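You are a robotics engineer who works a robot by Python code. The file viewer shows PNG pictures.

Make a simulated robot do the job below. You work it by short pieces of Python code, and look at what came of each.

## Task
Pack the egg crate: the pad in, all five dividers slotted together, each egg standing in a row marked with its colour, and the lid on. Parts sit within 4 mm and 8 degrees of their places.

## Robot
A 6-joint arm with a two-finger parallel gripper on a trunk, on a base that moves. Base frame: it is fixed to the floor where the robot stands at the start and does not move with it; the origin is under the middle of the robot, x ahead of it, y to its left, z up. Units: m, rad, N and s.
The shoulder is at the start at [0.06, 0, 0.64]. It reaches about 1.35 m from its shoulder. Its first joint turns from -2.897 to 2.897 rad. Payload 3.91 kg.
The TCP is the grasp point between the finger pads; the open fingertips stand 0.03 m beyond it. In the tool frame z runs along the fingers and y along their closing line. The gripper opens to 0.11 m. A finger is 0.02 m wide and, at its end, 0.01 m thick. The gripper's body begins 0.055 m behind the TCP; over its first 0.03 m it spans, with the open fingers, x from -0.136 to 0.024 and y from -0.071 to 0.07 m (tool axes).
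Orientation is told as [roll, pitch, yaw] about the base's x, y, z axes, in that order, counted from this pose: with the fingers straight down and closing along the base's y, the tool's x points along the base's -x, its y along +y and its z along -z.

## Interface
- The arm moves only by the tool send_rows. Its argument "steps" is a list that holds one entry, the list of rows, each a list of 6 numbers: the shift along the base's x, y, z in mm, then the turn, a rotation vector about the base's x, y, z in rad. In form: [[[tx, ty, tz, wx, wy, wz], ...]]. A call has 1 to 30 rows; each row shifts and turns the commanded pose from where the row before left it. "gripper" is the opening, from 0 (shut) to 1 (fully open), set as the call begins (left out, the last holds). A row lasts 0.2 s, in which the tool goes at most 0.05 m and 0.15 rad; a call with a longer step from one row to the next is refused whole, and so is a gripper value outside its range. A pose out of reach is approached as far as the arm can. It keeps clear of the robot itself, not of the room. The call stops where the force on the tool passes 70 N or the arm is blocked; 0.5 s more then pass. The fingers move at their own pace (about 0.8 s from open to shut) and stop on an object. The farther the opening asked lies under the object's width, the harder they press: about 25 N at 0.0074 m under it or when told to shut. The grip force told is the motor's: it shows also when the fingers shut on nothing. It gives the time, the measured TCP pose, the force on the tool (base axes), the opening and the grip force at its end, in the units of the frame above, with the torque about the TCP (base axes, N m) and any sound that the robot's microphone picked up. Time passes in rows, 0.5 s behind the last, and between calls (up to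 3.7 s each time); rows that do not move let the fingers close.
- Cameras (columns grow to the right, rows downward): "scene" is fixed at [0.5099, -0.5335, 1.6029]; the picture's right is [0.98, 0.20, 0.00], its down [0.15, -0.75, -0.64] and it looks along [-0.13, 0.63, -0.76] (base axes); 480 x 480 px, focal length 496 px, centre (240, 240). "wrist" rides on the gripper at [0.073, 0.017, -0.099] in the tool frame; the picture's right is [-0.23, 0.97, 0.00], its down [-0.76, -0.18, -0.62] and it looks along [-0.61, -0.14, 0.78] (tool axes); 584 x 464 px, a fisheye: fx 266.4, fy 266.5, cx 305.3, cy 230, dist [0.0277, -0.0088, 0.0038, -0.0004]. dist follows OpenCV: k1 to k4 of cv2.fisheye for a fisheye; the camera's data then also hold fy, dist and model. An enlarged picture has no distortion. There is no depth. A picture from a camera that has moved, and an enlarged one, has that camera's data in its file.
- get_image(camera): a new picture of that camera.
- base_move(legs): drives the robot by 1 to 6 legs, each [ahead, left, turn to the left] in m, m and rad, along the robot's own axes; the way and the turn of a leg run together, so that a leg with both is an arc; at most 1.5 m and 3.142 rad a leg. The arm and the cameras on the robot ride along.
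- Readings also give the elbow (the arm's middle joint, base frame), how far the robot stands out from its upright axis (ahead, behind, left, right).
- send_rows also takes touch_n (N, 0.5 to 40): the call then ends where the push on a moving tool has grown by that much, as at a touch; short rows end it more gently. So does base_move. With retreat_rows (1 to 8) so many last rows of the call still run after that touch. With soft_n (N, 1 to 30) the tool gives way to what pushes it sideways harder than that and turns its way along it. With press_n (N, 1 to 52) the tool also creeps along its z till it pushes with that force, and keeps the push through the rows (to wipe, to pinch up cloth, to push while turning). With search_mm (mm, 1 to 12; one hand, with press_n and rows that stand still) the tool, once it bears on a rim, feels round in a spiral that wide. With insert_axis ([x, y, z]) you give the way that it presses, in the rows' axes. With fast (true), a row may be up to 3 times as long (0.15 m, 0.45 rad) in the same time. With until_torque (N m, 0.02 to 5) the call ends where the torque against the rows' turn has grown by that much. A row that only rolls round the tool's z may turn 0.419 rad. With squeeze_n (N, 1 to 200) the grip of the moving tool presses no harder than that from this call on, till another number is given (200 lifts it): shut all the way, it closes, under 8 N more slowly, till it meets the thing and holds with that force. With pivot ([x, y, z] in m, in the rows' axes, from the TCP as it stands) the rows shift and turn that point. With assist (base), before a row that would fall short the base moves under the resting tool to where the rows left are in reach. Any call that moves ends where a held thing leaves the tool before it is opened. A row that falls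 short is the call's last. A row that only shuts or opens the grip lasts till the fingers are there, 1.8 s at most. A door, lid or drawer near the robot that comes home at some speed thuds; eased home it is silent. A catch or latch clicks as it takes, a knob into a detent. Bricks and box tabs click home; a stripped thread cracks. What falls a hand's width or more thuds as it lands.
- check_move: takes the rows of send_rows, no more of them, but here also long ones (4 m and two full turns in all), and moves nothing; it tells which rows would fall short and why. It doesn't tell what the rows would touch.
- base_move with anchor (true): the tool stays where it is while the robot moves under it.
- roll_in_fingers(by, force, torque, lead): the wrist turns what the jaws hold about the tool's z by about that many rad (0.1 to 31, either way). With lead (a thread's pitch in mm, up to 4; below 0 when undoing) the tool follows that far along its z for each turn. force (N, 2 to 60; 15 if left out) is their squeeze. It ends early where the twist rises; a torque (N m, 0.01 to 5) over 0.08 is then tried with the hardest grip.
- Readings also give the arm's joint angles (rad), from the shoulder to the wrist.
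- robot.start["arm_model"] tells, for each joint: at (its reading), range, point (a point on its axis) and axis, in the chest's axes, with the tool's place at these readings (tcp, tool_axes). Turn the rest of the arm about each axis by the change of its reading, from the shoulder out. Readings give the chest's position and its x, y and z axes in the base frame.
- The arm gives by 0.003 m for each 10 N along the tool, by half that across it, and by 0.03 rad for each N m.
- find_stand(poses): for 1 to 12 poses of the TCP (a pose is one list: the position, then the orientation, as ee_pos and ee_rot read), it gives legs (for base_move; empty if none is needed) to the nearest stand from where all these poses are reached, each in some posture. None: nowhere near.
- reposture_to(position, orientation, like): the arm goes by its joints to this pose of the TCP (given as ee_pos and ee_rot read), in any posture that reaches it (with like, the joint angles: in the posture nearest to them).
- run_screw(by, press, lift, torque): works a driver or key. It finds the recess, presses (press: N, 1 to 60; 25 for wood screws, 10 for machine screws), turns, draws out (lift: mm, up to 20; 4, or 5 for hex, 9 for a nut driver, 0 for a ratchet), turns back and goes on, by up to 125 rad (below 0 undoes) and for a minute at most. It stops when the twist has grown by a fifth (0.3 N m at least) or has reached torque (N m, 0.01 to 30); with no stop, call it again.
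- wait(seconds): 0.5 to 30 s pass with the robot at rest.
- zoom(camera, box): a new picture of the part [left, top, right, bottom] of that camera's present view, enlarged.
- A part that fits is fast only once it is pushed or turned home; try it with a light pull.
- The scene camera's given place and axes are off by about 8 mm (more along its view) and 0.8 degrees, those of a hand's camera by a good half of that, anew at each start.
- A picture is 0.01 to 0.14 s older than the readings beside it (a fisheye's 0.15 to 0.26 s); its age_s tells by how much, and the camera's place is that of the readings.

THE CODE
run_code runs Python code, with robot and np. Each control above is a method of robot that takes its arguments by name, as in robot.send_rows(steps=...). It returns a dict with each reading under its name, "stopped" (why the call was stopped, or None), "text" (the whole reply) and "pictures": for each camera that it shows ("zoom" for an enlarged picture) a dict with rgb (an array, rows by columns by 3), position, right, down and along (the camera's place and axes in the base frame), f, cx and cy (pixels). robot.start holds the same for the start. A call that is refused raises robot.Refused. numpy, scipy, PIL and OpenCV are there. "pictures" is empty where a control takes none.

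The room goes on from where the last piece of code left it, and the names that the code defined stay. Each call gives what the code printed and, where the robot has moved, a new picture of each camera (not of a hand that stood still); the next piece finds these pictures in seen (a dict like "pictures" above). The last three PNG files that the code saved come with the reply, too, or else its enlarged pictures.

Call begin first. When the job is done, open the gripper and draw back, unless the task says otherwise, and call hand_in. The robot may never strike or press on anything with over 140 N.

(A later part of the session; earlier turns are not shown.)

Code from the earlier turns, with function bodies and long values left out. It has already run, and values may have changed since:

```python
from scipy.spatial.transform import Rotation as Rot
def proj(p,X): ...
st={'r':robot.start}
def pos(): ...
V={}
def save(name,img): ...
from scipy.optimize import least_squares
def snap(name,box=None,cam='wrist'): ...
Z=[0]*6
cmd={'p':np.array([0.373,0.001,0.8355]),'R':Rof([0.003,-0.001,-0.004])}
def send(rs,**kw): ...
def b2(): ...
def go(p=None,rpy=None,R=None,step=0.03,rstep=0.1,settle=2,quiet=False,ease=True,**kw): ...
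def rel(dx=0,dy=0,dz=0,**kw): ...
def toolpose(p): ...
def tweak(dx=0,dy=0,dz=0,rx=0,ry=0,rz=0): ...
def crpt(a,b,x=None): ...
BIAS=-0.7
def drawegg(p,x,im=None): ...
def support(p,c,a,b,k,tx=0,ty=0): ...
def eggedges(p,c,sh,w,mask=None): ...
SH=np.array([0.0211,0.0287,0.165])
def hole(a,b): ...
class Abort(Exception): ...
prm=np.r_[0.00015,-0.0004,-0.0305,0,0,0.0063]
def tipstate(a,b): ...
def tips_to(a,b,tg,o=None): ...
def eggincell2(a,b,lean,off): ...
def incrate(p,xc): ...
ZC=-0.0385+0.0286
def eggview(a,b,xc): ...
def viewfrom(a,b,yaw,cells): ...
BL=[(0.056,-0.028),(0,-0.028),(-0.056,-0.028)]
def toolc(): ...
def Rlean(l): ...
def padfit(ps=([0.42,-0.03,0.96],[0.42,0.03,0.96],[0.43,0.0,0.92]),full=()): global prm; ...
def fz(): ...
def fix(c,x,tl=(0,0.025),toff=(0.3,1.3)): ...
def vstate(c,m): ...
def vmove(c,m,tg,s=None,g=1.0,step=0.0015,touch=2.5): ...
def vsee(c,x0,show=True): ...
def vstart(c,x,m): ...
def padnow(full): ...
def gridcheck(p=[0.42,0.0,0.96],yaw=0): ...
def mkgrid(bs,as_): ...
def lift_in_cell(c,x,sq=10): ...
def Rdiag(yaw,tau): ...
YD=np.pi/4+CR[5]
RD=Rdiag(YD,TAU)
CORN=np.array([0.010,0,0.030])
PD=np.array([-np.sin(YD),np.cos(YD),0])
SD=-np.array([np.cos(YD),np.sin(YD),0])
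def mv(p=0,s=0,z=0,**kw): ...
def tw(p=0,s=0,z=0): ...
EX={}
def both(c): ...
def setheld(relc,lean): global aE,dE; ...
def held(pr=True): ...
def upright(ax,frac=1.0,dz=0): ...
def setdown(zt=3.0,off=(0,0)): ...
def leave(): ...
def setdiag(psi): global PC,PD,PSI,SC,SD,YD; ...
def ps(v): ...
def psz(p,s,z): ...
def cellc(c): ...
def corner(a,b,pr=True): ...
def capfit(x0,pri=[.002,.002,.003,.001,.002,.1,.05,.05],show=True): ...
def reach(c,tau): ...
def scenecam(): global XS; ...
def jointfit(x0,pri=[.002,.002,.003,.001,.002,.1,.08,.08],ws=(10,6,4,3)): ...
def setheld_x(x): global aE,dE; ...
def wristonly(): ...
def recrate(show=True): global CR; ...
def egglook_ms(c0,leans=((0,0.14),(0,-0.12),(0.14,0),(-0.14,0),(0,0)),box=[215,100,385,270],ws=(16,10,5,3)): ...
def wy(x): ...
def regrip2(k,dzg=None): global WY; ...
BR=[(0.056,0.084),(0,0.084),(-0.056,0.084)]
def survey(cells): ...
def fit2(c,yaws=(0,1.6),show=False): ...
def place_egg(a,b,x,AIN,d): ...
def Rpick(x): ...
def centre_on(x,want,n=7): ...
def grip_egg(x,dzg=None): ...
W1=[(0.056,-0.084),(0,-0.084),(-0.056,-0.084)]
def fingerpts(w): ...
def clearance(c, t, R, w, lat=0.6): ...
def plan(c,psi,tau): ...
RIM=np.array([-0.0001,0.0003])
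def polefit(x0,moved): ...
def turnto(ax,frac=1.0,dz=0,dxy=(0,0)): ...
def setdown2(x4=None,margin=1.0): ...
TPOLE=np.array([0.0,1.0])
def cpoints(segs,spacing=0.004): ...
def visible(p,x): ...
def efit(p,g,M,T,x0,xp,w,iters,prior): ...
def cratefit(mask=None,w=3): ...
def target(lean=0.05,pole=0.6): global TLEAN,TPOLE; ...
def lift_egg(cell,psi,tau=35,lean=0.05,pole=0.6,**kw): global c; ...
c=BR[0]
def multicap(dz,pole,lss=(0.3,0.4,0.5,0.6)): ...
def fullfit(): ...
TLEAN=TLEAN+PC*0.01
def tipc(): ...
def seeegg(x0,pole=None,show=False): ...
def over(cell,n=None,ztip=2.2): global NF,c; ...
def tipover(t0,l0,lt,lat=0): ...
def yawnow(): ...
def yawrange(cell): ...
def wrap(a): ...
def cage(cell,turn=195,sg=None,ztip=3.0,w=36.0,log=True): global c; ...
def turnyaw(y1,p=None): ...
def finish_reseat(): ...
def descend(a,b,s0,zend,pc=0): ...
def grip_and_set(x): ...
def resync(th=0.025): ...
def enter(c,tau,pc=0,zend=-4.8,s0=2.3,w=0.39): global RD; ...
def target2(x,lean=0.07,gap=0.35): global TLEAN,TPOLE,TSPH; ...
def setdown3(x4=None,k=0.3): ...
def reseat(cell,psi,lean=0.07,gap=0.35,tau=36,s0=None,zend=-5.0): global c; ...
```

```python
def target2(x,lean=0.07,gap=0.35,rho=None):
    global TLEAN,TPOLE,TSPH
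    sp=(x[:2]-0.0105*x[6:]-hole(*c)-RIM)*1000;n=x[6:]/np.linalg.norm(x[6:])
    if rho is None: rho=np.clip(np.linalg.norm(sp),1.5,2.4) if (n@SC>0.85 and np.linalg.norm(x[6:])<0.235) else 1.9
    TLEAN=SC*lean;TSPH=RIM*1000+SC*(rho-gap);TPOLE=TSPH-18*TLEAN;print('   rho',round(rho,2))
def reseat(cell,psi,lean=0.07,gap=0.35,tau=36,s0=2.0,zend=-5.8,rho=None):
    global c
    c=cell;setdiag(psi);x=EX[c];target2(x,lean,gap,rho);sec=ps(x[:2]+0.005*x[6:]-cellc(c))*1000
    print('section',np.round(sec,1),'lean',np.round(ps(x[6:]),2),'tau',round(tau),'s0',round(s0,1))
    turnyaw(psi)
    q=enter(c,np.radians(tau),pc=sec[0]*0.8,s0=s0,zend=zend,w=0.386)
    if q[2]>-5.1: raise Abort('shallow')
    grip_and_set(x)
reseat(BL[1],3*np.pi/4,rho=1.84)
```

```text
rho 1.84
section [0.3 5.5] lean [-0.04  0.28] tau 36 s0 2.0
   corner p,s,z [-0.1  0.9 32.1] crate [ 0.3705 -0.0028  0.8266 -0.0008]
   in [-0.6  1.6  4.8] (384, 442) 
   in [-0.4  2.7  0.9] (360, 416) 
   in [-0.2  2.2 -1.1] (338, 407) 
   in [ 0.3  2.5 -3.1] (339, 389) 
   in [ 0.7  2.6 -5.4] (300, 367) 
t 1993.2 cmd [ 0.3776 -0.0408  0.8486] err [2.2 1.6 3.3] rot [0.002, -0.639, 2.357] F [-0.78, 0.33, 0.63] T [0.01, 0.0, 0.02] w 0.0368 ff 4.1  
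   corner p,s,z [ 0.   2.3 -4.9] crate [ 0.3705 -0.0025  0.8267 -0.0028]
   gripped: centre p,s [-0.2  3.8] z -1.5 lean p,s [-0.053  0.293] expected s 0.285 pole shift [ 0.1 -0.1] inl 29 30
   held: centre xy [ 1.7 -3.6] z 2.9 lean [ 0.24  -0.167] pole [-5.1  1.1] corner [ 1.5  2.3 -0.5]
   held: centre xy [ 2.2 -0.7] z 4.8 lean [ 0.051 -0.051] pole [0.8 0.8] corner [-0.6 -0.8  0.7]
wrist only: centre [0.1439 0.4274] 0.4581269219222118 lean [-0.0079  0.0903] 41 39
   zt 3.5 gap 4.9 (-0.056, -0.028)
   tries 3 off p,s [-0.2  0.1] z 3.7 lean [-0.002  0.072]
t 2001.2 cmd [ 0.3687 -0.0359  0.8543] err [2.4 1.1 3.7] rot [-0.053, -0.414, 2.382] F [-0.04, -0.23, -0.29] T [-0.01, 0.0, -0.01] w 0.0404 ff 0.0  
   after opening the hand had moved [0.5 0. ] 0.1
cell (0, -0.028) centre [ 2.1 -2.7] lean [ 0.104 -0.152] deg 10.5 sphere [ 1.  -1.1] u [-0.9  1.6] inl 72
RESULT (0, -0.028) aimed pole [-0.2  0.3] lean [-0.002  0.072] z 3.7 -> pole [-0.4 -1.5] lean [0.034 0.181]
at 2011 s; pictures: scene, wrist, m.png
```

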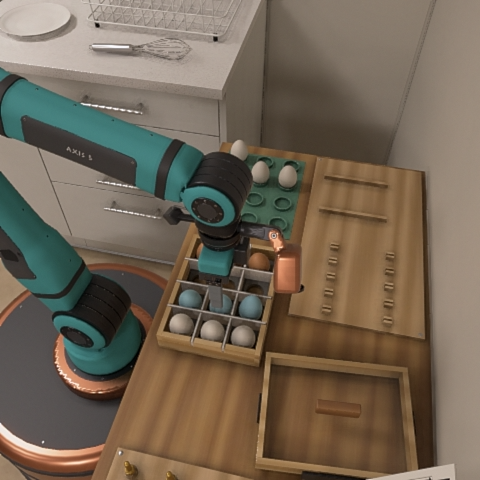

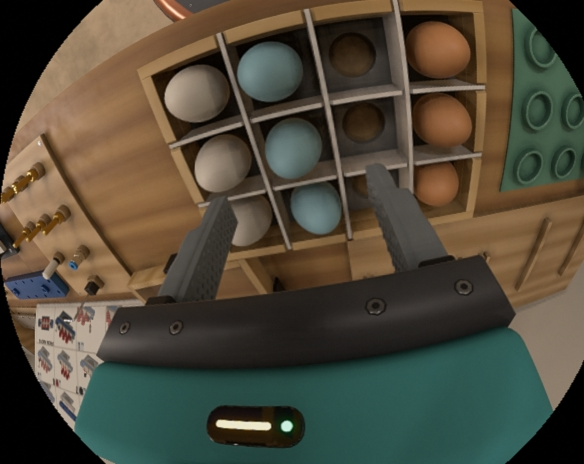

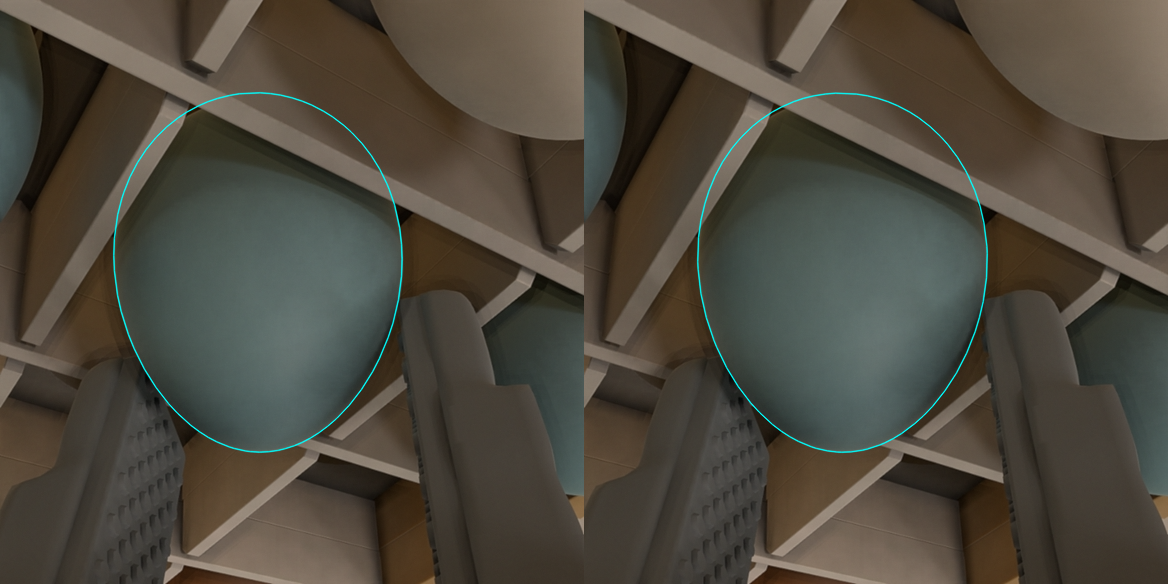

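```python
def zfloor(l): return ZC-0.0286*(1-np.cos(min(np.linalg.norm(l),0.27)))
def capsolve(s,model,y0,scl,prior,ws=(8,5,3),v0=None):
    y=np.array(y0,float);scl=np.array(scl)
    for w in ws:
        x=model(y);vv=proj(s,np.r_[x[:2],max(-0.005,x[2]+0.003)])[0][1] if v0 is None else v0
        ok,hh=eggedges(s,x[:3],x[3:],2*w,lambda uv:uv[:,1]>vv-5);yi=y.copy()
        def f(d):
            yy=yi+d*scl;xx=model(yy);r=(support(s,xx[:3],*xx[3:])[1]-hh)[ok]/1.2
            return np.r_[np.sign(r)*np.sqrt(np.log1p(r**2))*0.7,prior(yy)]
        r=least_squares(lambda d:f(d-1),np.ones(len(y)),diff_step=0.02,max_nfev=15);y=yi+(r.x-1)*scl
    return y,(int((np.abs(r.fun[:ok.sum()])<0.6).sum()),int(ok.sum()))
def stageA(x):
    global BIA
    s=incrate(snap('z',[225,105,375,245]),corner.xc);x0=x.copy();x0[2]=zfloor(x[6:])
    def model(y): xx=x0.copy();xx[:2]+=PC*y[0];xx[2]+=y[1];return xx
    BIA,qq=capsolve(s,model,[0,0],[.001,.001],lambda y:y/0.001)
    print('   A bias p,z',np.round(BIA*1000,2),qq);stageA.im=drawegg(s,model(BIA))
def stageB(x):
    s=incrate(snap('z',[225,115,375,255]),corner.xc);h=np.array(hole(*c))
    pole=x[:2]-0.0285*x[6:];sp0=x[:2]-0.0105*x[6:]-h-RIM;rho=np.linalg.norm(sp0);onrim=rho>0.00145 and sp0@x[6:]>0
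    if not onrim or x[6:]@SC<0.85*np.linalg.norm(x[6:]): rho=0.0019
    def model(y):
        l=PC*y[2]+SC*y[3];xx=np.r_[h+RIM+PC*y[0]+SC*y[1]+0.0105*l+PC*BIA[0],zfloor(l)+BIA[1],SH,l];return xx
    def prior(y):
        pl=np.array([y[0]-0.018*y[2],y[1]-0.018*y[3]])-ps(pole-h-RIM);r=np.hypot(y[0],y[1])-rho
        return np.r_[pl[0]/0.0004,pl[1]/(0.0012 if pl[1]<0 else 0.0004),r/(0.0002 if r>0 else (0.0005 if onrim else 0.003))]
    u=ps(pole-h-RIM);lp=((corner.c[:2]-pole)@PC)/0.033;spp=u[0]+0.018*lp
    ss=np.sqrt(max(rho**2-spp**2,1e-8)) if onrim else sp0@SC
    y,qq=capsolve(s,model,[spp,ss,lp,(ss-u[1])/0.018],[.001,.001,.03,.03],prior,ws=(10,6,4,3))
    xx=model(y);stageB.im=drawegg(s,xx)
    print('   B sphere',np.round(y[:2]*1000,2),'was',np.round(ps(sp0)*1000,2),'lean',np.round(y[2:],3),'was',np.round(ps(x[6:]),3),qq)
    return xx
def stageC(tag='C'):
    # turn about the finger corners seen since the grip
    global dE,aE
    xc=corner.xc;s=incrate(snap('z',[225,115,375,255]),xc);t,Rt=toolpose(V['z']);Rc=Rot.from_euler('xyz',xc[3:]).inv()
    Rr=Rc.as_matrix()@Rt;tt=Rc.apply(t-xc[:3]);piv=CORN+[0,BIAS*0.001,0];sv=Rr.T@np.r_[SC,0];dn=Rr.T@np.array([0,0,-1.0])
    def inhand(y):
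        Q=Rot.from_rotvec(np.array([0,1.0,0])*y[0]+sv*y[1]);return piv+Q.apply(dE-piv)+dn*y[2],Q.apply(aE)
    def model(y):
        d_,a_=inhand(y);ax=Rr@a_;return np.r_[tt+Rr@d_,SH,ax[:2]/np.linalg.norm(ax[:2])*np.arcsin(np.linalg.norm(ax[:2]))]
    dw=(WG-st['r']['grip_width'])
    y,qq=capsolve(s,model,[0,0,0],[.03,.03,.001],lambda y:np.r_[y[0]/0.04,y[1]/0.02,(y[2]-2*max(dw,0))/0.00015],ws=(5,3))
    a0=Rr@aE;d_,a_=inhand(y);print('  ',tag,'in-hand change of lean p,s',np.round(ps(Rr@a_-a0),3),'slip',round(y[2]*1000,2),qq)
    stageC.im=drawegg(s,model(y));return d_,a_
def enter(c,tau,pc=0,zend=-4.8,s0=2.3,w=0.39):
    global RD
    RD=Rdiag(YD,tau);a,b=cellc(c)
    tg=crpt(a,b)+[0,0,0.03]-RD@CORN+[-0.001,0.0,0]+SD*s0/1000+PD*pc/1000
    if cmd['p'][2]<0.92: go([cmd['p'][0],cmd['p'][1],0.925],step=0.012,settle=0,quiet=True)
    r=go(tg+[0,0,0.035],R=RD,gripper=w,step=0.02,rstep=0.09,settle=2,quiet=True)
    if r['stopped']: raise Abort(r['stopped'])
    resync()
    r=go(tg,R=RD,step=0.008,rstep=0.04,settle=3,quiet=True)
    if r['stopped'] or np.linalg.norm(pos()-cmd['p'])>0.008 or resync(): raise Abort('not there')
    q=corner(a,b)
    r=mv(pc-q[0],s0-q[1],6-q[2],step=0.005,touch_n=2,quiet=True)
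    if r['stopped']: raise Abort('touch high')
    for i in range(4):
        q=corner(a,b,pr=False)
        if abs(q[0]-pc)<0.6 and abs(q[1]-s0)<0.8: break
        tw((pc-q[0])*0.6,(s0-q[1])*0.6)
    q=corner(a,b,pr=False);stageA(EX[c])
    return descend(a,b,s0,zend,pc)
def grip_and_set(x):
    global WG,dE,aE
    send([Z]*6,gripper=0.0,squeeze_n=6.5);b2();WG=w=st['r']['grip_width']
    q=corner(*cellc(c));x1=stageB(x);setheld_x(x1)
    zl=5.5+max(0,abs(x1[6:]@PC)*25-1.5)
    r=mv(0,0,4.5,step=0.0015,ease=False,settle=2,quiet=True)
    e,ax=held()
    if st['r']['grip_width']<w-0.0005 or w<0.0362: raise Abort('slid')
    dE,aE=stageC();e,ax=held(False);save('m2',np.hstack([stageA.im,stageB.im]))
    if np.linalg.norm(ax[:2]-TLEAN)>0.16:
        r=turnto(ax,0.45,dz=zl-e[2]);e,ax=held(False)
        if r['stopped']: raise Abort('touch in turn')
    r=turnto(ax,1.0,dz=zl-e[2],dxy=(TPOLE+26*TLEAN-e[:2])*0.6);e,ax=held()
    if r['stopped']: raise Abort('touch in turn')
    if st['r']['grip_width']<w-0.0005: raise Abort('slid')
    stageC('D');save('m',stageC.im)
    setdown3(None)
    finish_reseat()
def look2(k):
    viewfrom(*k,1.3,[k]);viewfrom(*k,0,[k]);EX[k]=fit2(k,(0,1.3))
look2(W1[2])
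reseat(W1[2],np.pi/4,lean=0.06,gap=0.25,tau=34,s0=2.9,zend=-5.7)
```

```text
cell (-0.056, -0.084) centre [-3.2 -3.1] lean [-0.133 -0.164] deg 12.1 sphere [-1.8 -1.4] u [0.6 1.6] inl 132
   rho 2.39
section [-1.3  4.9] lean [-0.02  0.21] tau 34 s0 2.9
   corner p,s,z [-1.3  2.1 33.7] crate [ 0.3707 -0.0034  0.8258 -0.0031]
   A bias p,z [-0.39  0.67] (27, 29)
   in [-1.9  4.   1.5] (226, 324) 
   in [ 0.2  3.3 -2.7] (222, 325) 
   in [-0.5  3.3 -3.2] (220, 327) 
   in [-1.5  2.9 -5.3] (210, 325) 
t 2037.3 cmd [ 0.3044 -0.0955  0.8471] err [ 0.7 -0.8  4.3] rot [-0.006, -0.596, 0.787] F [0.18, -0.28, 0.11] T [-0.01, 0.01, -0.01] w 0.0376 ff 6.8  
   corner p,s,z [-1.1  2.2 -5.4] crate [ 0.3695 -0.0035  0.8262 -0.0056]
   B sphere [0.58 1.92] was [0.03 2.39] lean [0.015 0.172] was [-0.021  0.21 ] (16, 31)
   held: centre xy [-3.8 -2.3] z 4.4 lean [-0.131 -0.109] pole [-0.1  0.8] corner [-0.6  3.8 -1.3]
   C in-hand change of lean p,s [-0.013  0.045] slip 0.04 (13, 29)
   held: centre xy [-3.1 -2. ] z 5.9 lean [-0.04  -0.043] pole [-1.9 -0.8] corner [-1.   2.6  0.1]
   D in-hand change of lean p,s [-0.001 -0.002] slip -0.04 (18, 28)
   zt 3.0 gap 0.9 (-0.056, -0.028)
   tries 3 off p,s [-0.2 -0.1] z 3.5 lean [-0.002  0.059]
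t 2044.1 cmd [ 0.3105 -0.0916  0.8511] err [1.  0.6 3.8] rot [0.002, -0.439, 0.784] F [0.19, 0.05, -0.19] T [0.0, 0.01, 0.01] w 0.0418 ff 0.1  
   after opening the hand had moved [0.6 0.2] -0.7
cell (-0.056, -0.084) centre [-1.6 -3. ] lean [-0.016 -0.12 ] deg 7.0 sphere [-1.4 -1.7] u [-1.1  0.4] inl 69
RESULT (-0.056, -0.084) aimed pole [-0.2  1. ] lean [-0.002  0.059] z 3.5 -> pole [0.8 0.6] lean [-0.074  0.096]
at 2051 s; pictures: scene, wrist, m2.png, m.png
```

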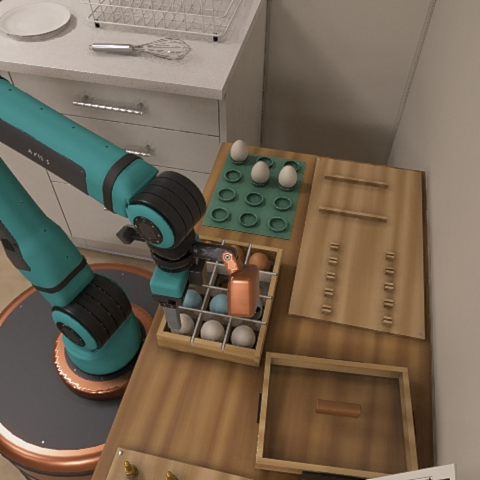

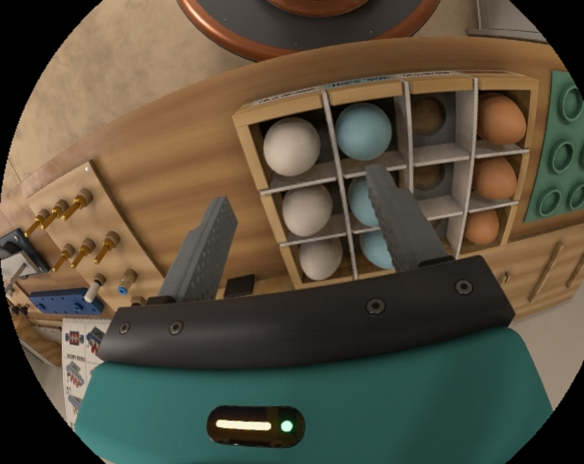

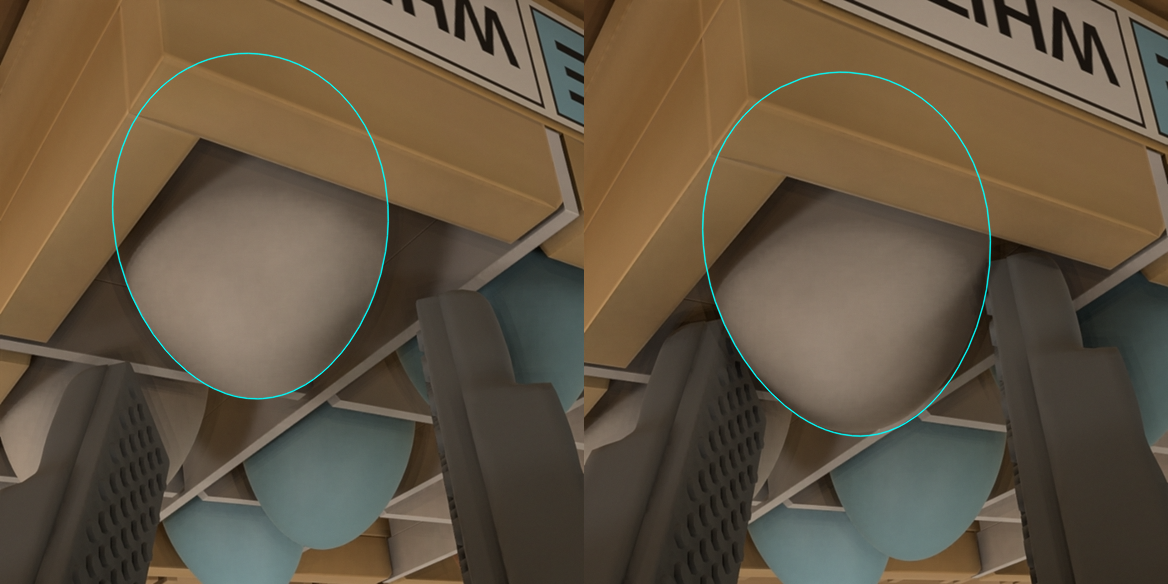

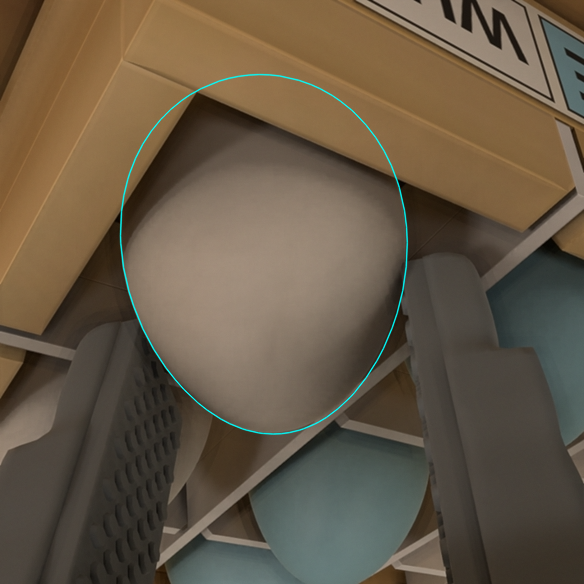

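```python
PB=0.5
def target2(x,lean=0.07,gap=0.35,rho=None):
    global TLEAN,TPOLE,TSPH
    sp=(x[:2]-0.0105*x[6:]-hole(*c)-RIM)*1000;n=x[6:]/np.linalg.norm(x[6:])
    if rho is None: rho=np.clip(np.linalg.norm(sp),1.5,2.4) if (n@SC>0.85 and np.linalg.norm(x[6:])<0.235) else 1.9
    TLEAN=SC*lean;TSPH=RIM*1000+SC*(rho-gap)-PC*PB;TPOLE=TSPH-18*TLEAN;print('   rho',round(rho,2))
look2(BL[2])
reseat(BL[2],np.pi/4,lean=0.055,gap=0.2,tau=34,s0=2.9,zend=-5.7,rho=2.3)
```

```text
cell (-0.056, -0.028) centre [-2.  -4.4] lean [-0.062 -0.212] deg 12.6 sphere [-1.3 -2.1] u [-0.2  1.7] inl 129
   rho 2.3
section [-3.6  5.6] lean [-0.11  0.19] tau 34 s0 2.9
   corner p,s,z [-3.2  1.7 34.4] crate [ 0.3707 -0.004   0.8263 -0.0019]
   A bias p,z [-0.28  0.31] (30, 31)
   in [-4.2  3.2  2. ] (320, 393) 
   in [-1.6  2.1 -2.1] (304, 376) 
   in [-0.2  3.2 -2.7] (281, 363) 
   in [ 0.8  3.5 -4.4] (274, 346) STOP
   in [ 0.9  2.7 -4.1] (279, 355) 
   in [-0.3  2.8 -6. ] (272, 355) 
t 2080.0 cmd [ 0.3054 -0.0402  0.851 ] err [0.1 0.6 1. ] rot [-0.006, -0.598, 0.785] F [1.43, -0.23, 1.4] T [0.01, -0.09, -0.02] w 0.0372 ff 6.2  
   corner p,s,z [-0.3  3.1 -5.7] crate [ 0.3709 -0.0031  0.8261 -0.0029]
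   B sphere [1.21 2.44] was [-0.87  2.57] lean [0.001 0.213] was [-0.106  0.194] (27, 31)
   held: centre xy [-4.9 -2.1] z 4.5 lean [-0.147 -0.148] pole [-0.7  2.1] corner [ 0.8  3.9 -1. ]
   C in-hand change of lean p,s [-0.008  0.016] slip 0.05 (28, 32)
   held: centre xy [-2.5 -1.7] z 4.7 lean [-0.041 -0.038] pole [-1.4 -0.6] corner [-0.6  1.3 -1. ]
   D in-hand change of lean p,s [-0.007 -0.074] slip 0.62 (29, 31)
   zt 2.7 gap 6.8 (0, -0.028)
   tries 10 off p,s [0.2 0.2] z 2.5 lean [0.001 0.056]
t 2093.9 cmd [ 0.3115 -0.0353  0.8551] err [-0.3  2.1  0.6] rot [-0.013, -0.421, 0.787] F [0.05, 0.08, -0.33] T [-0.04, 0.0, -0.02] w 0.0409 ff 0.1  
   after opening the hand had moved [ 0.2 -0.3] 0.5
cell (-0.056, -0.028) centre [-2.7 -3.5] lean [-0.051 -0.119] deg 7.4 sphere [-2.2 -2.3] u [-1.3 -0.1] inl 63
RESULT (-0.056, -0.028) aimed pole [-0.3  1.2] lean [0.001 0.056] z 2.5 -> pole [0.5 1.1] lean [-0.048  0.12 ]
at 2101 s; pictures: scene, wrist, m2.png, m.png
```

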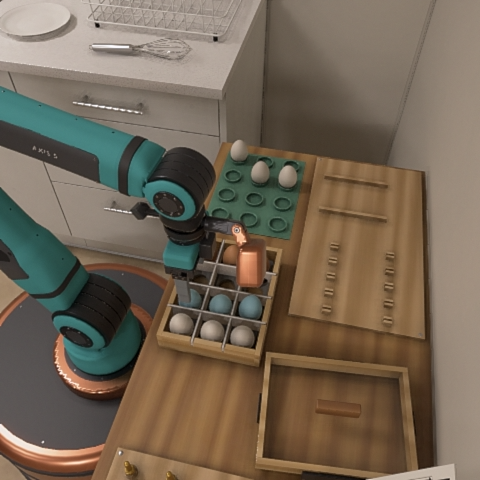

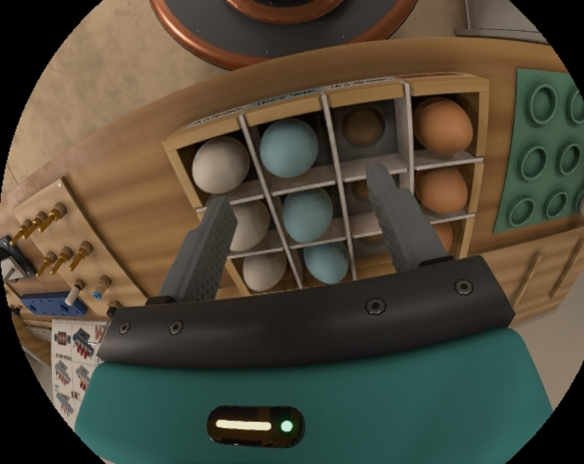

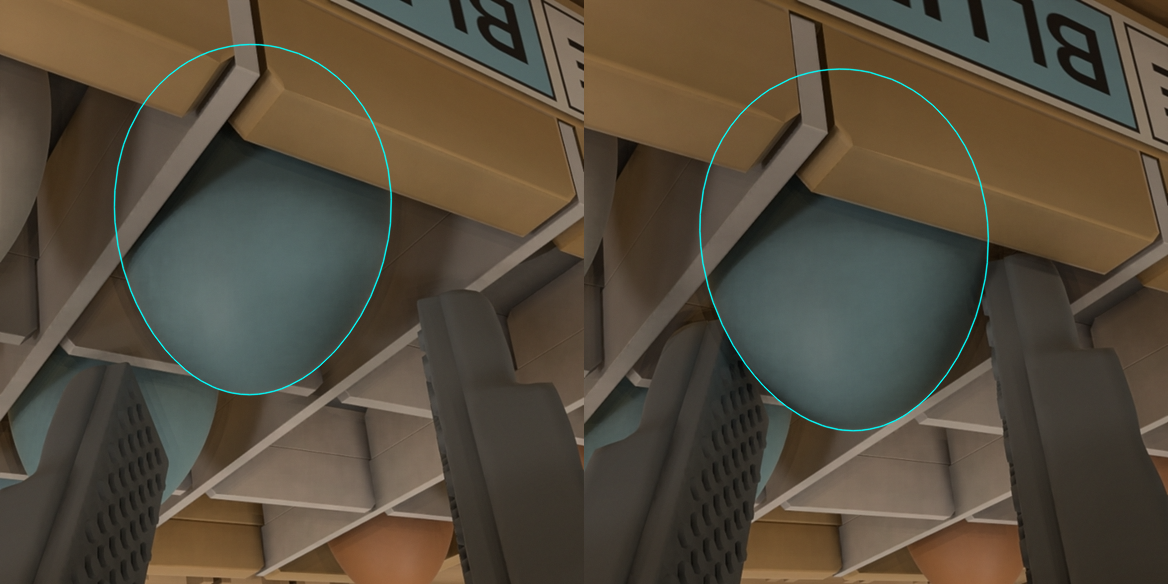

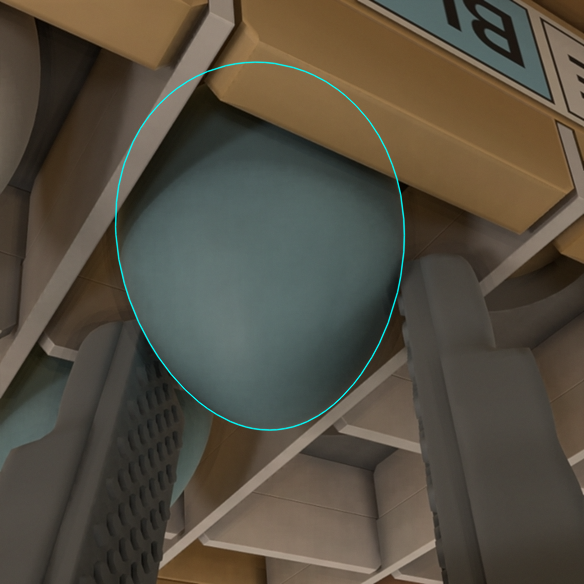

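```python
recrate(False)
padfit(full=BL+BR+W1);print(prm)
survey(BR+BL[::-1]+W1)
```

```text
fit [ 0.3697 -0.0037  0.8273  0.0018 -0.0034 -0.0048] n 521 inl 512 med 0.24
fit [ 0.3705 -0.0044  0.8242  0.0024 -0.0057 -0.0039] n 555 inl 529 med 0.24
CR [ 0.3701 -0.0041  0.826   0.      0.     -0.0043]
[ 0.3695 -0.0039  0.8252  0.0008 -0.0037 -0.0058] [-0.0004 -0.0004 -0.0321 -0.0002 -0.0002  0.005 ]
[ 0.3699 -0.0038  0.8261  0.0036 -0.0041 -0.0052] [-0.0006 -0.0008 -0.0319  0.0003  0.0003  0.005 ]
[ 0.3689 -0.0041  0.8256 -0.0004 -0.0031 -0.0048] [-0.0004 -0.0006 -0.0316  0.      0.0001  0.0061]
[-0.0004 -0.0006 -0.0319  0.      0.      0.0054]
cell (0.056, 0.084) centre [-2.9 -2.7] lean [-0.128 -0.158] deg 11.7 sphere [-1.6 -1. ] u [0.8 1.8] inl 57
cell (0, 0.084) centre [0.  3.8] lean [0.006 0.153] deg 8.8 sphere [-0.1  2.2] u [-0.2 -0.5] inl 56
cell (-0.056, 0.084) centre [0.8 3.5] lean [0.047 0.127] deg 7.8 sphere [0.4 2.1] u [-0.5 -0.2] inl 57
cell (-0.056, -0.028) centre [-2.2 -3.6] lean [-0.051 -0.12 ] deg 7.5 sphere [-1.6 -2.4] u [-0.7 -0.2] inl 63
cell (0, -0.028) centre [ 2.1 -3.1] lean [ 0.089 -0.172] deg 11.1 sphere [ 1.2 -1.2] u [-0.5  1.8] inl 72
cell (0.056, -0.028) centre [1.7 4.4] lean [0.07  0.229] deg 13.7 sphere [1. 2.] u [-0.3 -2.1] inl 72
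cell (0.056, -0.084) centre [-0.9 -3.4] lean [-0.053 -0.208] deg 12.3 sphere [-0.4 -1.2] u [0.6 2.5] inl 68
cell (0, -0.084) centre [ 0.2 -4.4] lean [-0.004 -0.205] deg 11.8 sphere [ 0.2 -2.3] u [0.3 1.4] inl 72
cell (-0.056, -0.084) centre [-2.4 -2.9] lean [-0.077 -0.111] deg 7.8 sphere [-1.6 -1.7] u [-0.2  0.3] inl 65
at 2131 s; pictures: scene, wrist, m2.png
```

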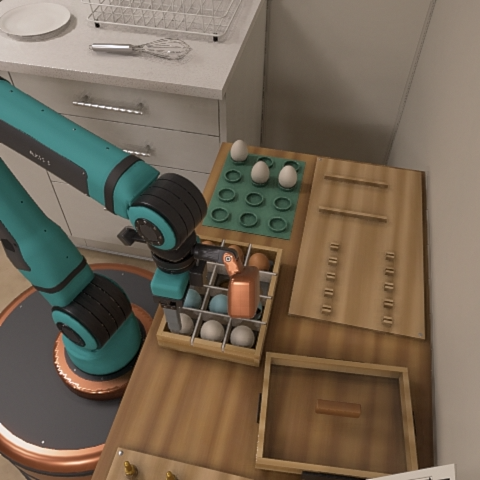

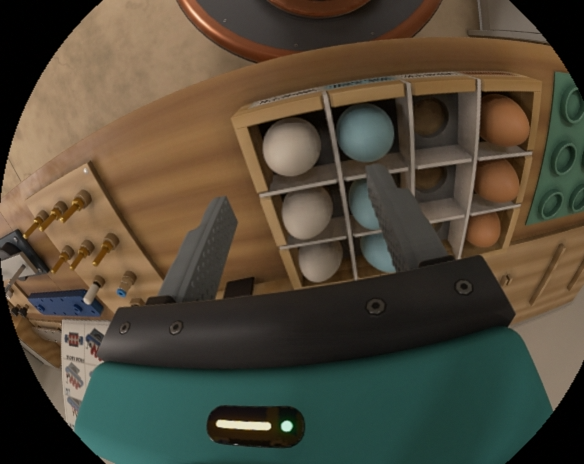

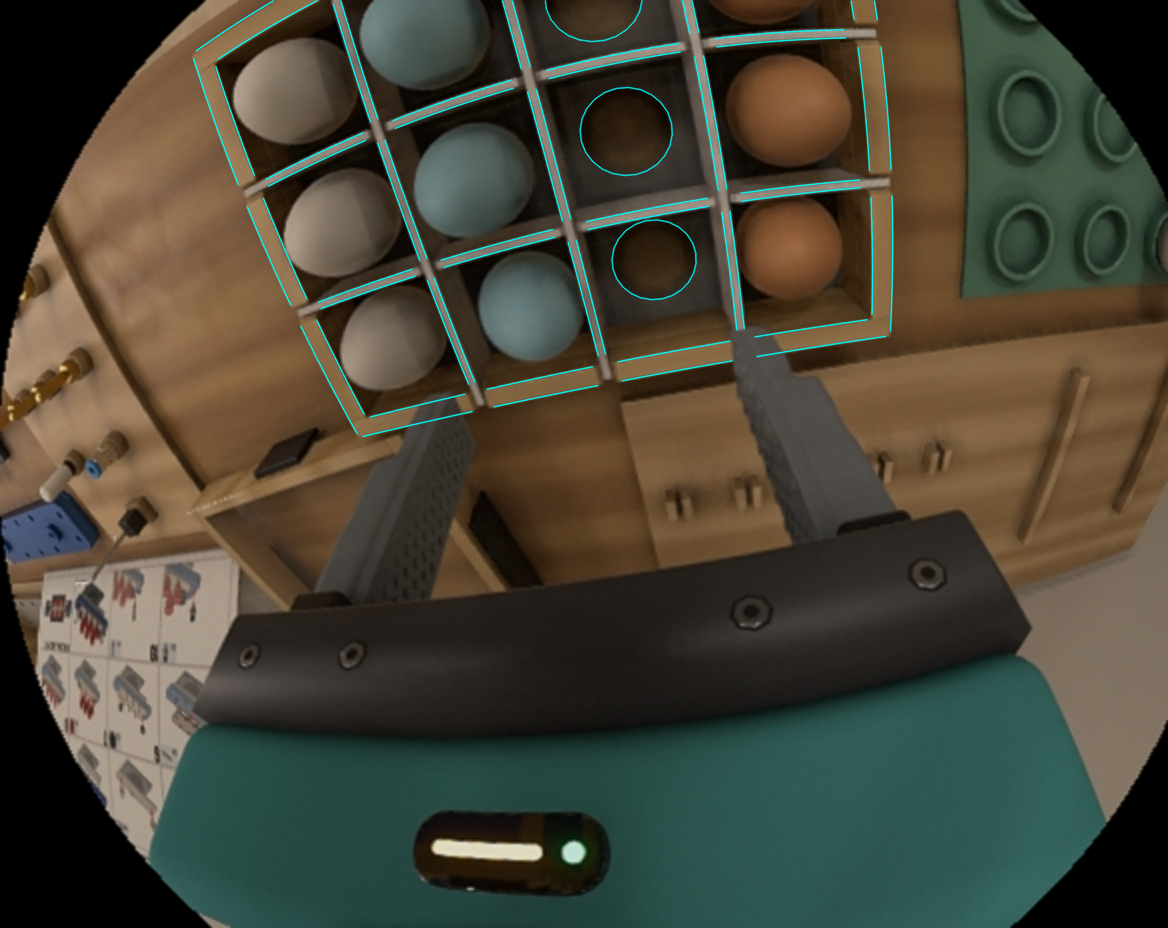

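```python
print(plan(BL[0],-3*np.pi/4,np.radians(35)),plan(BL[0],-np.pi/4,np.radians(35)))
look2(BL[0])
PB=0.2
reseat(BL[0],-3*np.pi/4,lean=0.055,gap=0.3,tau=34,s0=2.7,zend=-5.7,rho=2.0)
```

```text
(array([-2.9,  4.5]), array([-0.11,  0.21]), array([-0.3, 10.5]), (0, -0.028), 'every row is in reach') (array([4.5, 2.9]), array([0.21, 0.11]), array([-0.3,  7.2]), (0, -0.028), 'every row is in reach')
cell (0.056, -0.028) centre [1.9 4.2] lean [0.071 0.218] deg 13.2 sphere [1.1 1.9] u [-0.1 -2. ] inl 144
   rho 2.0
section [-2.5  4.5] lean [-0.1  0.2] tau 34 s0 2.7
   corner p,s,z [-3.2 -0.7 30.5] crate [ 0.3704 -0.0038  0.825  -0.0025]
   A bias p,z [0.5  0.57] (27, 31)
   in [-1.7  2.8  1.9] (389, 450) 
   in [-1.   3.2 -1.2] (363, 423) 
   in [ 0.6  3.4 -3.4] (344, 407) 
   in [-0.3  1.8 -5.2] (334, 393) 
t 2157.1 cmd [ 0.4354 -0.0229  0.8504] err [-2.  -1.  -0.3] rot [-0.006, -0.6, -2.362] F [-0.49, -0.14, 1.58] T [-0.05, 0.03, 0.0] w 0.0369 ff 6.2  
   corner p,s,z [-0.6  2.4 -5.3] crate [ 0.3689 -0.0031  0.8253 -0.0021]
   B sphere [0.25 2.02] was [-0.24  2.  ] lean [-0.075  0.223] was [-0.104  0.205] (29, 29)
   held: centre xy [2.5 4. ] z 2.8 lean [0.102 0.207] pole [-0.4 -1.9] corner [-0.9  2.9 -2.3]
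   C in-hand change of lean p,s [ 0.008 -0.011] slip 0.03 (19, 28)
   held: centre xy [1.9 2.7] z 6.0 lean [0.039 0.037] pole [0.8 1.7] corner [-0.1  0.7  0.6]
   D in-hand change of lean p,s [-0.008  0.006] slip 0.06 (27, 29)
   zt 4.9 gap 6.5 (0, -0.028)
   tries 3 off p,s [ 0.  -0.2] z 5.7 lean [0.001 0.054]
t 2164.7 cmd [ 0.4321 -0.0295  0.8572] err [-0.1 -0.1  0.5] rot [-0.079, -0.444, -2.322] F [-0.11, 0.12, -0.19] T [-0.02, 0.01, 0.03] w 0.0409 ff 0.2  
   after opening the hand had moved [0.5 0.5] 0.1
cell (0.056, -0.028) centre [0.4 3.8] lean [0.004 0.142] deg 8.1 sphere [0.4 2.4] u [ 0.3 -0.2] inl 70
RESULT (0.056, -0.028) aimed pole [-0.2  0.5] lean [0.001 0.054] z 5.7 -> pole [ 0.7 -0. ] lean [-0.098  0.103]
at 2175 s; pictures: scene, wrist, m2.png, m.png
```

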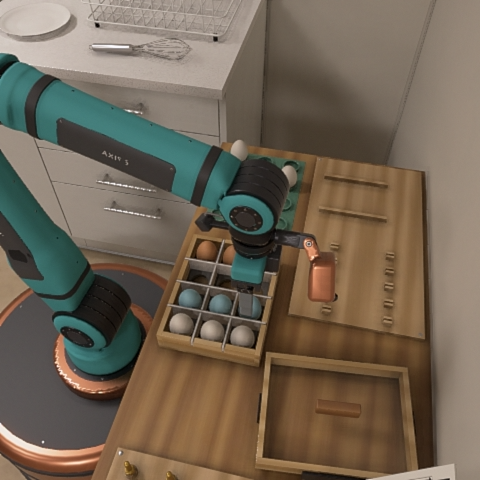

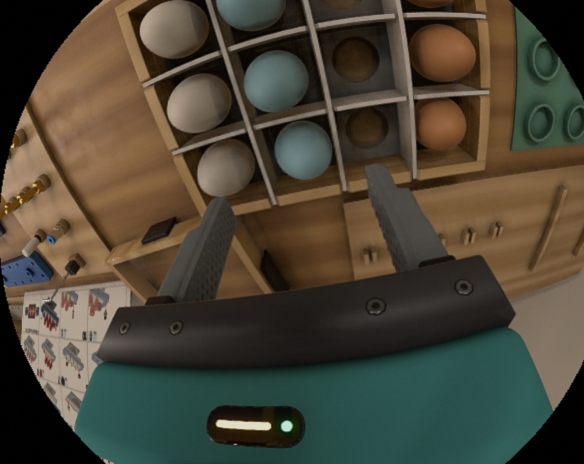

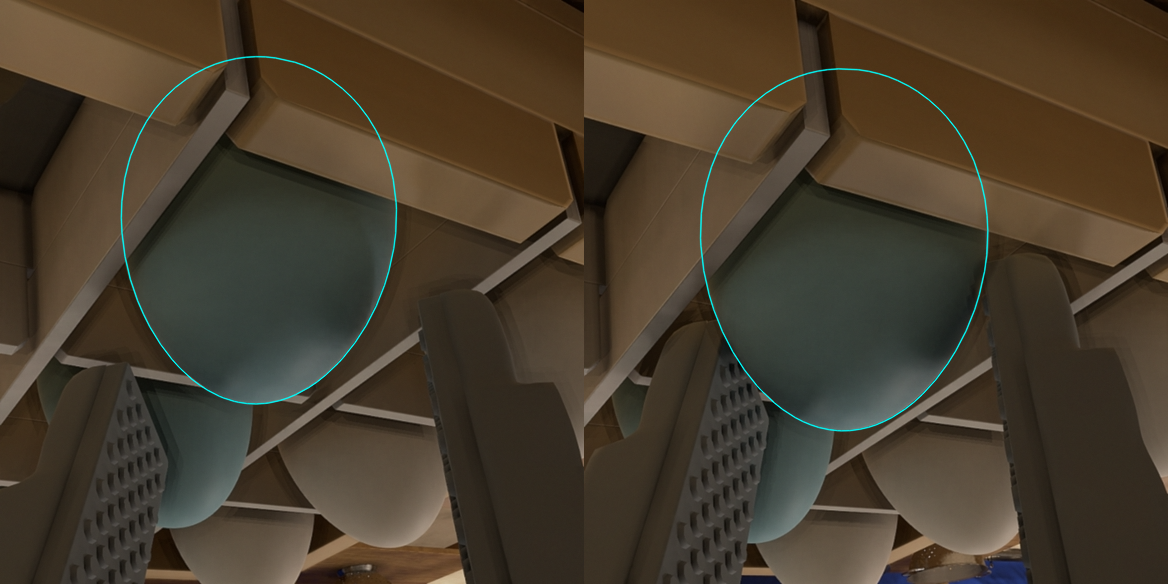

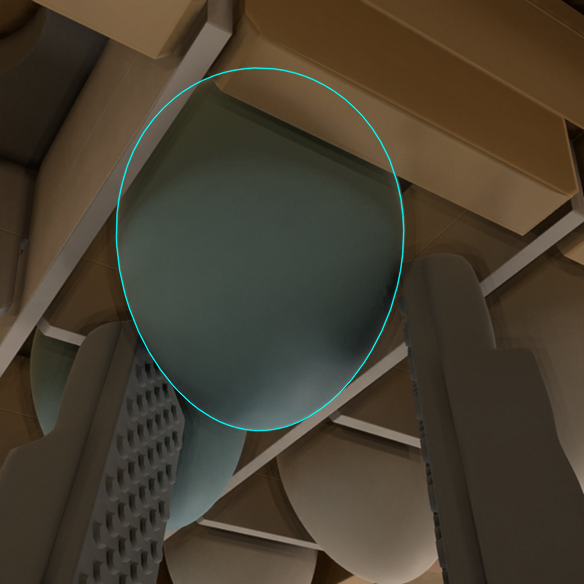

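```python
def target2(x,lean=0.07,gap=0.35,rho=None):
    global TLEAN,TPOLE,TSPH
    sp=(x[:2]-0.0105*x[6:]-hole(*c)-RIM)*1000;n=x[6:]/np.linalg.norm(x[6:])
    if rho is None: rho=np.clip(np.linalg.norm(sp),1.5,2.4) if (n@SC>0.85 and np.linalg.norm(x[6:])<0.235) else 1.9
    TLEAN=SC*lean*[1.1,0.4];TSPH=RIM*1000+SC*(rho-gap);TPOLE=TSPH-18*TLEAN;print('   rho',round(rho,2))
look2(BR[0])
reseat(BR[0],np.pi/4,lean=0.055,gap=0.25,tau=34,s0=3.2,zend=-5.8)
```

```text
cell (0.056, 0.084) centre [-2.8 -3. ] lean [-0.115 -0.144] deg 10.5 sphere [-1.6 -1.5] u [0.4 1.1] inl 115
   rho 2.33
section [0.2 6.7] lean [-0.02  0.18] tau 34 s0 3.2
   corner p,s,z [ 0.9  6.6 31.5] crate [ 0.3709 -0.004   0.826  -0.0004]
   A bias p,z [-0.34  0.08] (23, 31)
   in [-1.   3.6  1.3] (272, 303) 
   in [-0.3  2.5 -2.1] (256, 287) 
   in [-0.1  3.  -3.9] (248, 275) 
   in [-0.2  3.1 -6.8] (244, 267) 
t 2199.6 cmd [0.4207 0.0739 0.8496] err [-2.6 -1.4  1.2] rot [0.001, -0.596, 0.78] F [0.35, 0.36, 0.08] T [0.01, -0.07, -0.02] w 0.0382 ff 5.2  
   corner p,s,z [ 0.   3.2 -6.5] crate [ 0.371  -0.0044  0.8262 -0.0014]
   B sphere [-0.33  2.33] was [-0.16  2.33] lean [-0.026  0.2  ] was [-0.02   0.183] (27, 31)
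   held: centre xy [-2.7 -3.6] z 4.0 lean [-0.122 -0.158] pole [0.8 0.9] corner [ 0.1  2.6 -2. ]
   C in-hand change of lean p,s [-0.004  0.012] slip -0.05 (29, 32)
   held: centre xy [-2.5 -1.7] z 4.8 lean [-0.048 -0.017] pole [-1.1 -1.2] corner [ 1.4  0.5 -1.7]
   D in-hand change of lean p,s [0.009 0.001] slip -0.08 (26, 32)
   zt 5.5 gap 13.7 (0, 0.084)
   tries 2 off p,s [-0.4  0. ] z 4.7 lean [0.022 0.046]
t 2206.3 cmd [0.4247 0.081  0.8557] err [-2.8 -1.  -0.1] rot [-0.054, -0.43, 0.806] F [0.17, 0.07, -0.01] T [0.02, 0.02, -0.02] w 0.0422 ff 0.1  
   after opening the hand had moved [0.2 0.4] 0.3
cell (0.056, 0.084) centre [0.8 3.6] lean [0.072 0.15 ] deg 9.5 sphere [0.1 2.1] u [-1.2 -0.6] inl 57
RESULT (0.056, 0.084) aimed pole [-0.7  1.3] lean [0.022 0.046] z 4.7 -> pole [0.1 1.4] lean [ 0.055 -0.157]
at 2214 s; pictures: scene, wrist, m2.png, m.png
```

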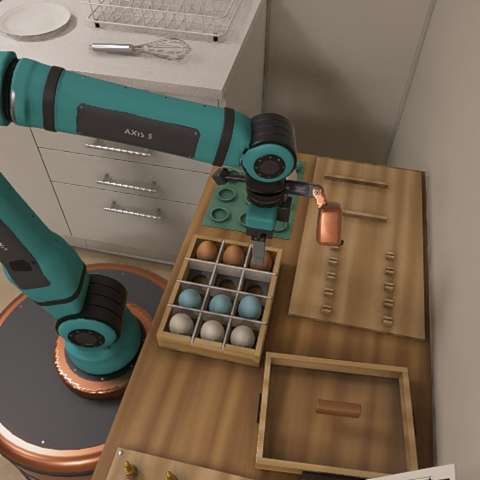

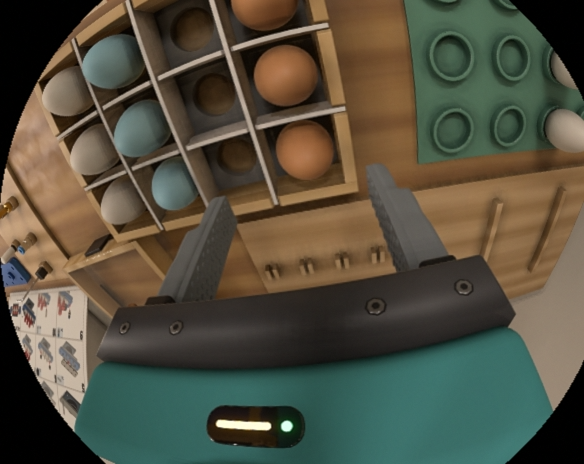

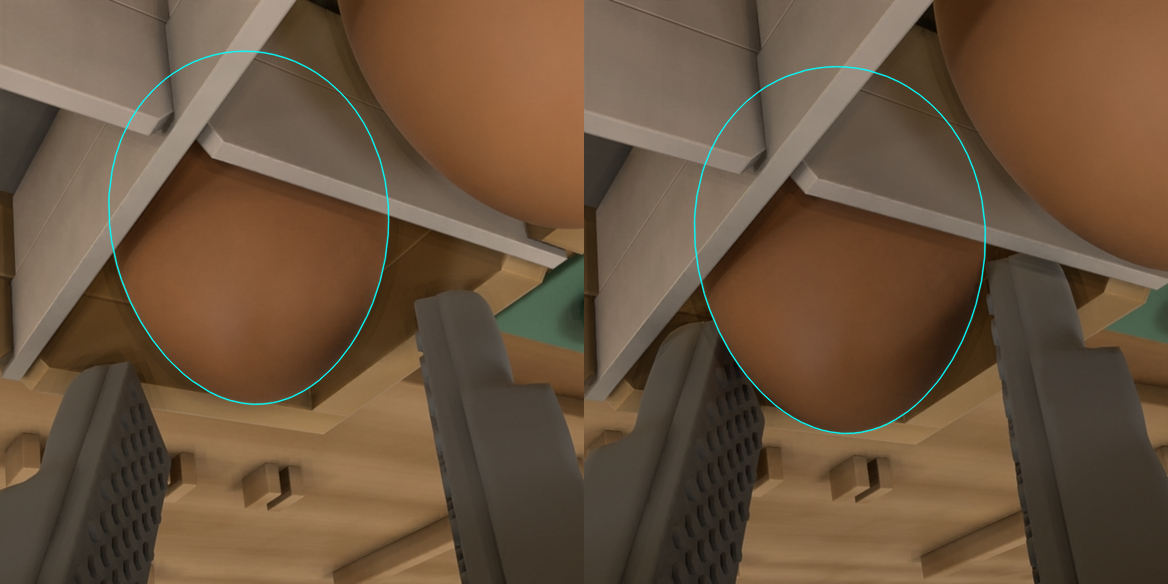

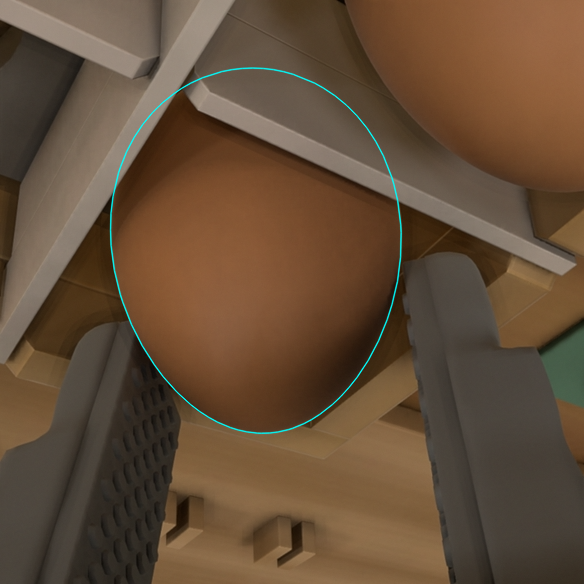

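```python
def target2(x,lean=0.07,gap=0.35,rho=None):
    global TLEAN,TPOLE,TSPH
    sp=(x[:2]-0.0105*x[6:]-hole(*c)-RIM)*1000;n=x[6:]/np.linalg.norm(x[6:])
    if rho is None: rho=np.clip(np.linalg.norm(sp),1.5,2.4) if (n@SC>0.85 and np.linalg.norm(x[6:])<0.235) else 1.9
    TLEAN=SC*lean;TSPH=RIM*1000+SC*(rho-gap)-PC*PB;TPOLE=TSPH-18*TLEAN;print('   rho',round(rho,2))
PB=0.5
look2(W1[0])
reseat(W1[0],np.pi/4,lean=0.055,gap=0.15,tau=34,s0=2.9,zend=-5.9)
```

```text
cell (0.056, -0.084) centre [-0.4 -3.7] lean [-0.039 -0.211] deg 12.3 sphere [-0.  -1.5] u [0.7 2.3] inl 131
   rho 1.9
section [-2.3  4. ] lean [-0.12  0.18] tau 34 s0 2.9
   corner p,s,z [-0.7  6.3 31. ] crate [ 0.3705 -0.0028  0.8263 -0.0054]
   A bias p,z [-0.21  0.2 ] (31, 31)
   in [-0.5  2.7  1.6] (375, 469) 
   in [-0.9  3.2 -2.3] (342, 439) 
   in [-0.9  3.7 -4.1] (339, 441) 
   in [-0.1  2.3 -7. ] (315, 426) STOP
t 2237.8 cmd [ 0.4205 -0.0945  0.8506] err [-4.  -1.1 -0.1] rot [0.002, -0.598, 0.78] F [0.09, 0.01, 0.03] T [-0.05, -0.01, -0.03] w 0.0389 ff 5.5  
   corner p,s,z [-0.3  2.8 -6.8] crate [ 0.37   -0.0049  0.8271 -0.003 ]
   B sphere [-0.29  1.51] was [-1.34  1.21] lean [-0.064  0.186] was [-0.121  0.177] (22, 29)
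   held: centre xy [-1. -2.] z 3.7 lean [-0.085 -0.177] pole [1.4 3. ] corner [-1.   1.6 -2.7]
   C in-hand change of lean p,s [-0.008  0.009] slip -0.02 (26, 30)
   held: centre xy [-2.1 -2.5] z 6.6 lean [-0.046 -0.039] pole [-0.8 -1.4] corner [-0.3  2.3  0. ]
   D in-hand change of lean p,s [ 0.007 -0.005] slip 0.0 (28, 33)
   zt 5.7 gap 8.5 (0.056, -0.028)
   tries 1 off p,s [ 0.3 -0.1] z 5.4 lean [0.004 0.06 ]
t 2242.5 cmd [ 0.4223 -0.0887  0.8572] err [-3.9 -1.   0.4] rot [-0.081, -0.46, 0.817] F [0.34, 0.11, -0.77] T [-0.02, 0.01, 0.03] w 0.0428 ff 0.0  
   after opening the hand had moved [0.  0.3] 0.1
cell (0.056, -0.084) centre [-2.  -1.5] lean [-0.048 -0.065] deg 4.7 sphere [-1.5 -0.8] u [-0.6  0.4] inl 60
RESULT (0.056, -0.084) aimed pole [-0.2  0.5] lean [0.004 0.06 ] z 5.4 -> pole [0.4 0.3] lean [-0.012  0.081]
at 2250 s; pictures: scene, wrist, m2.png, m.png
```

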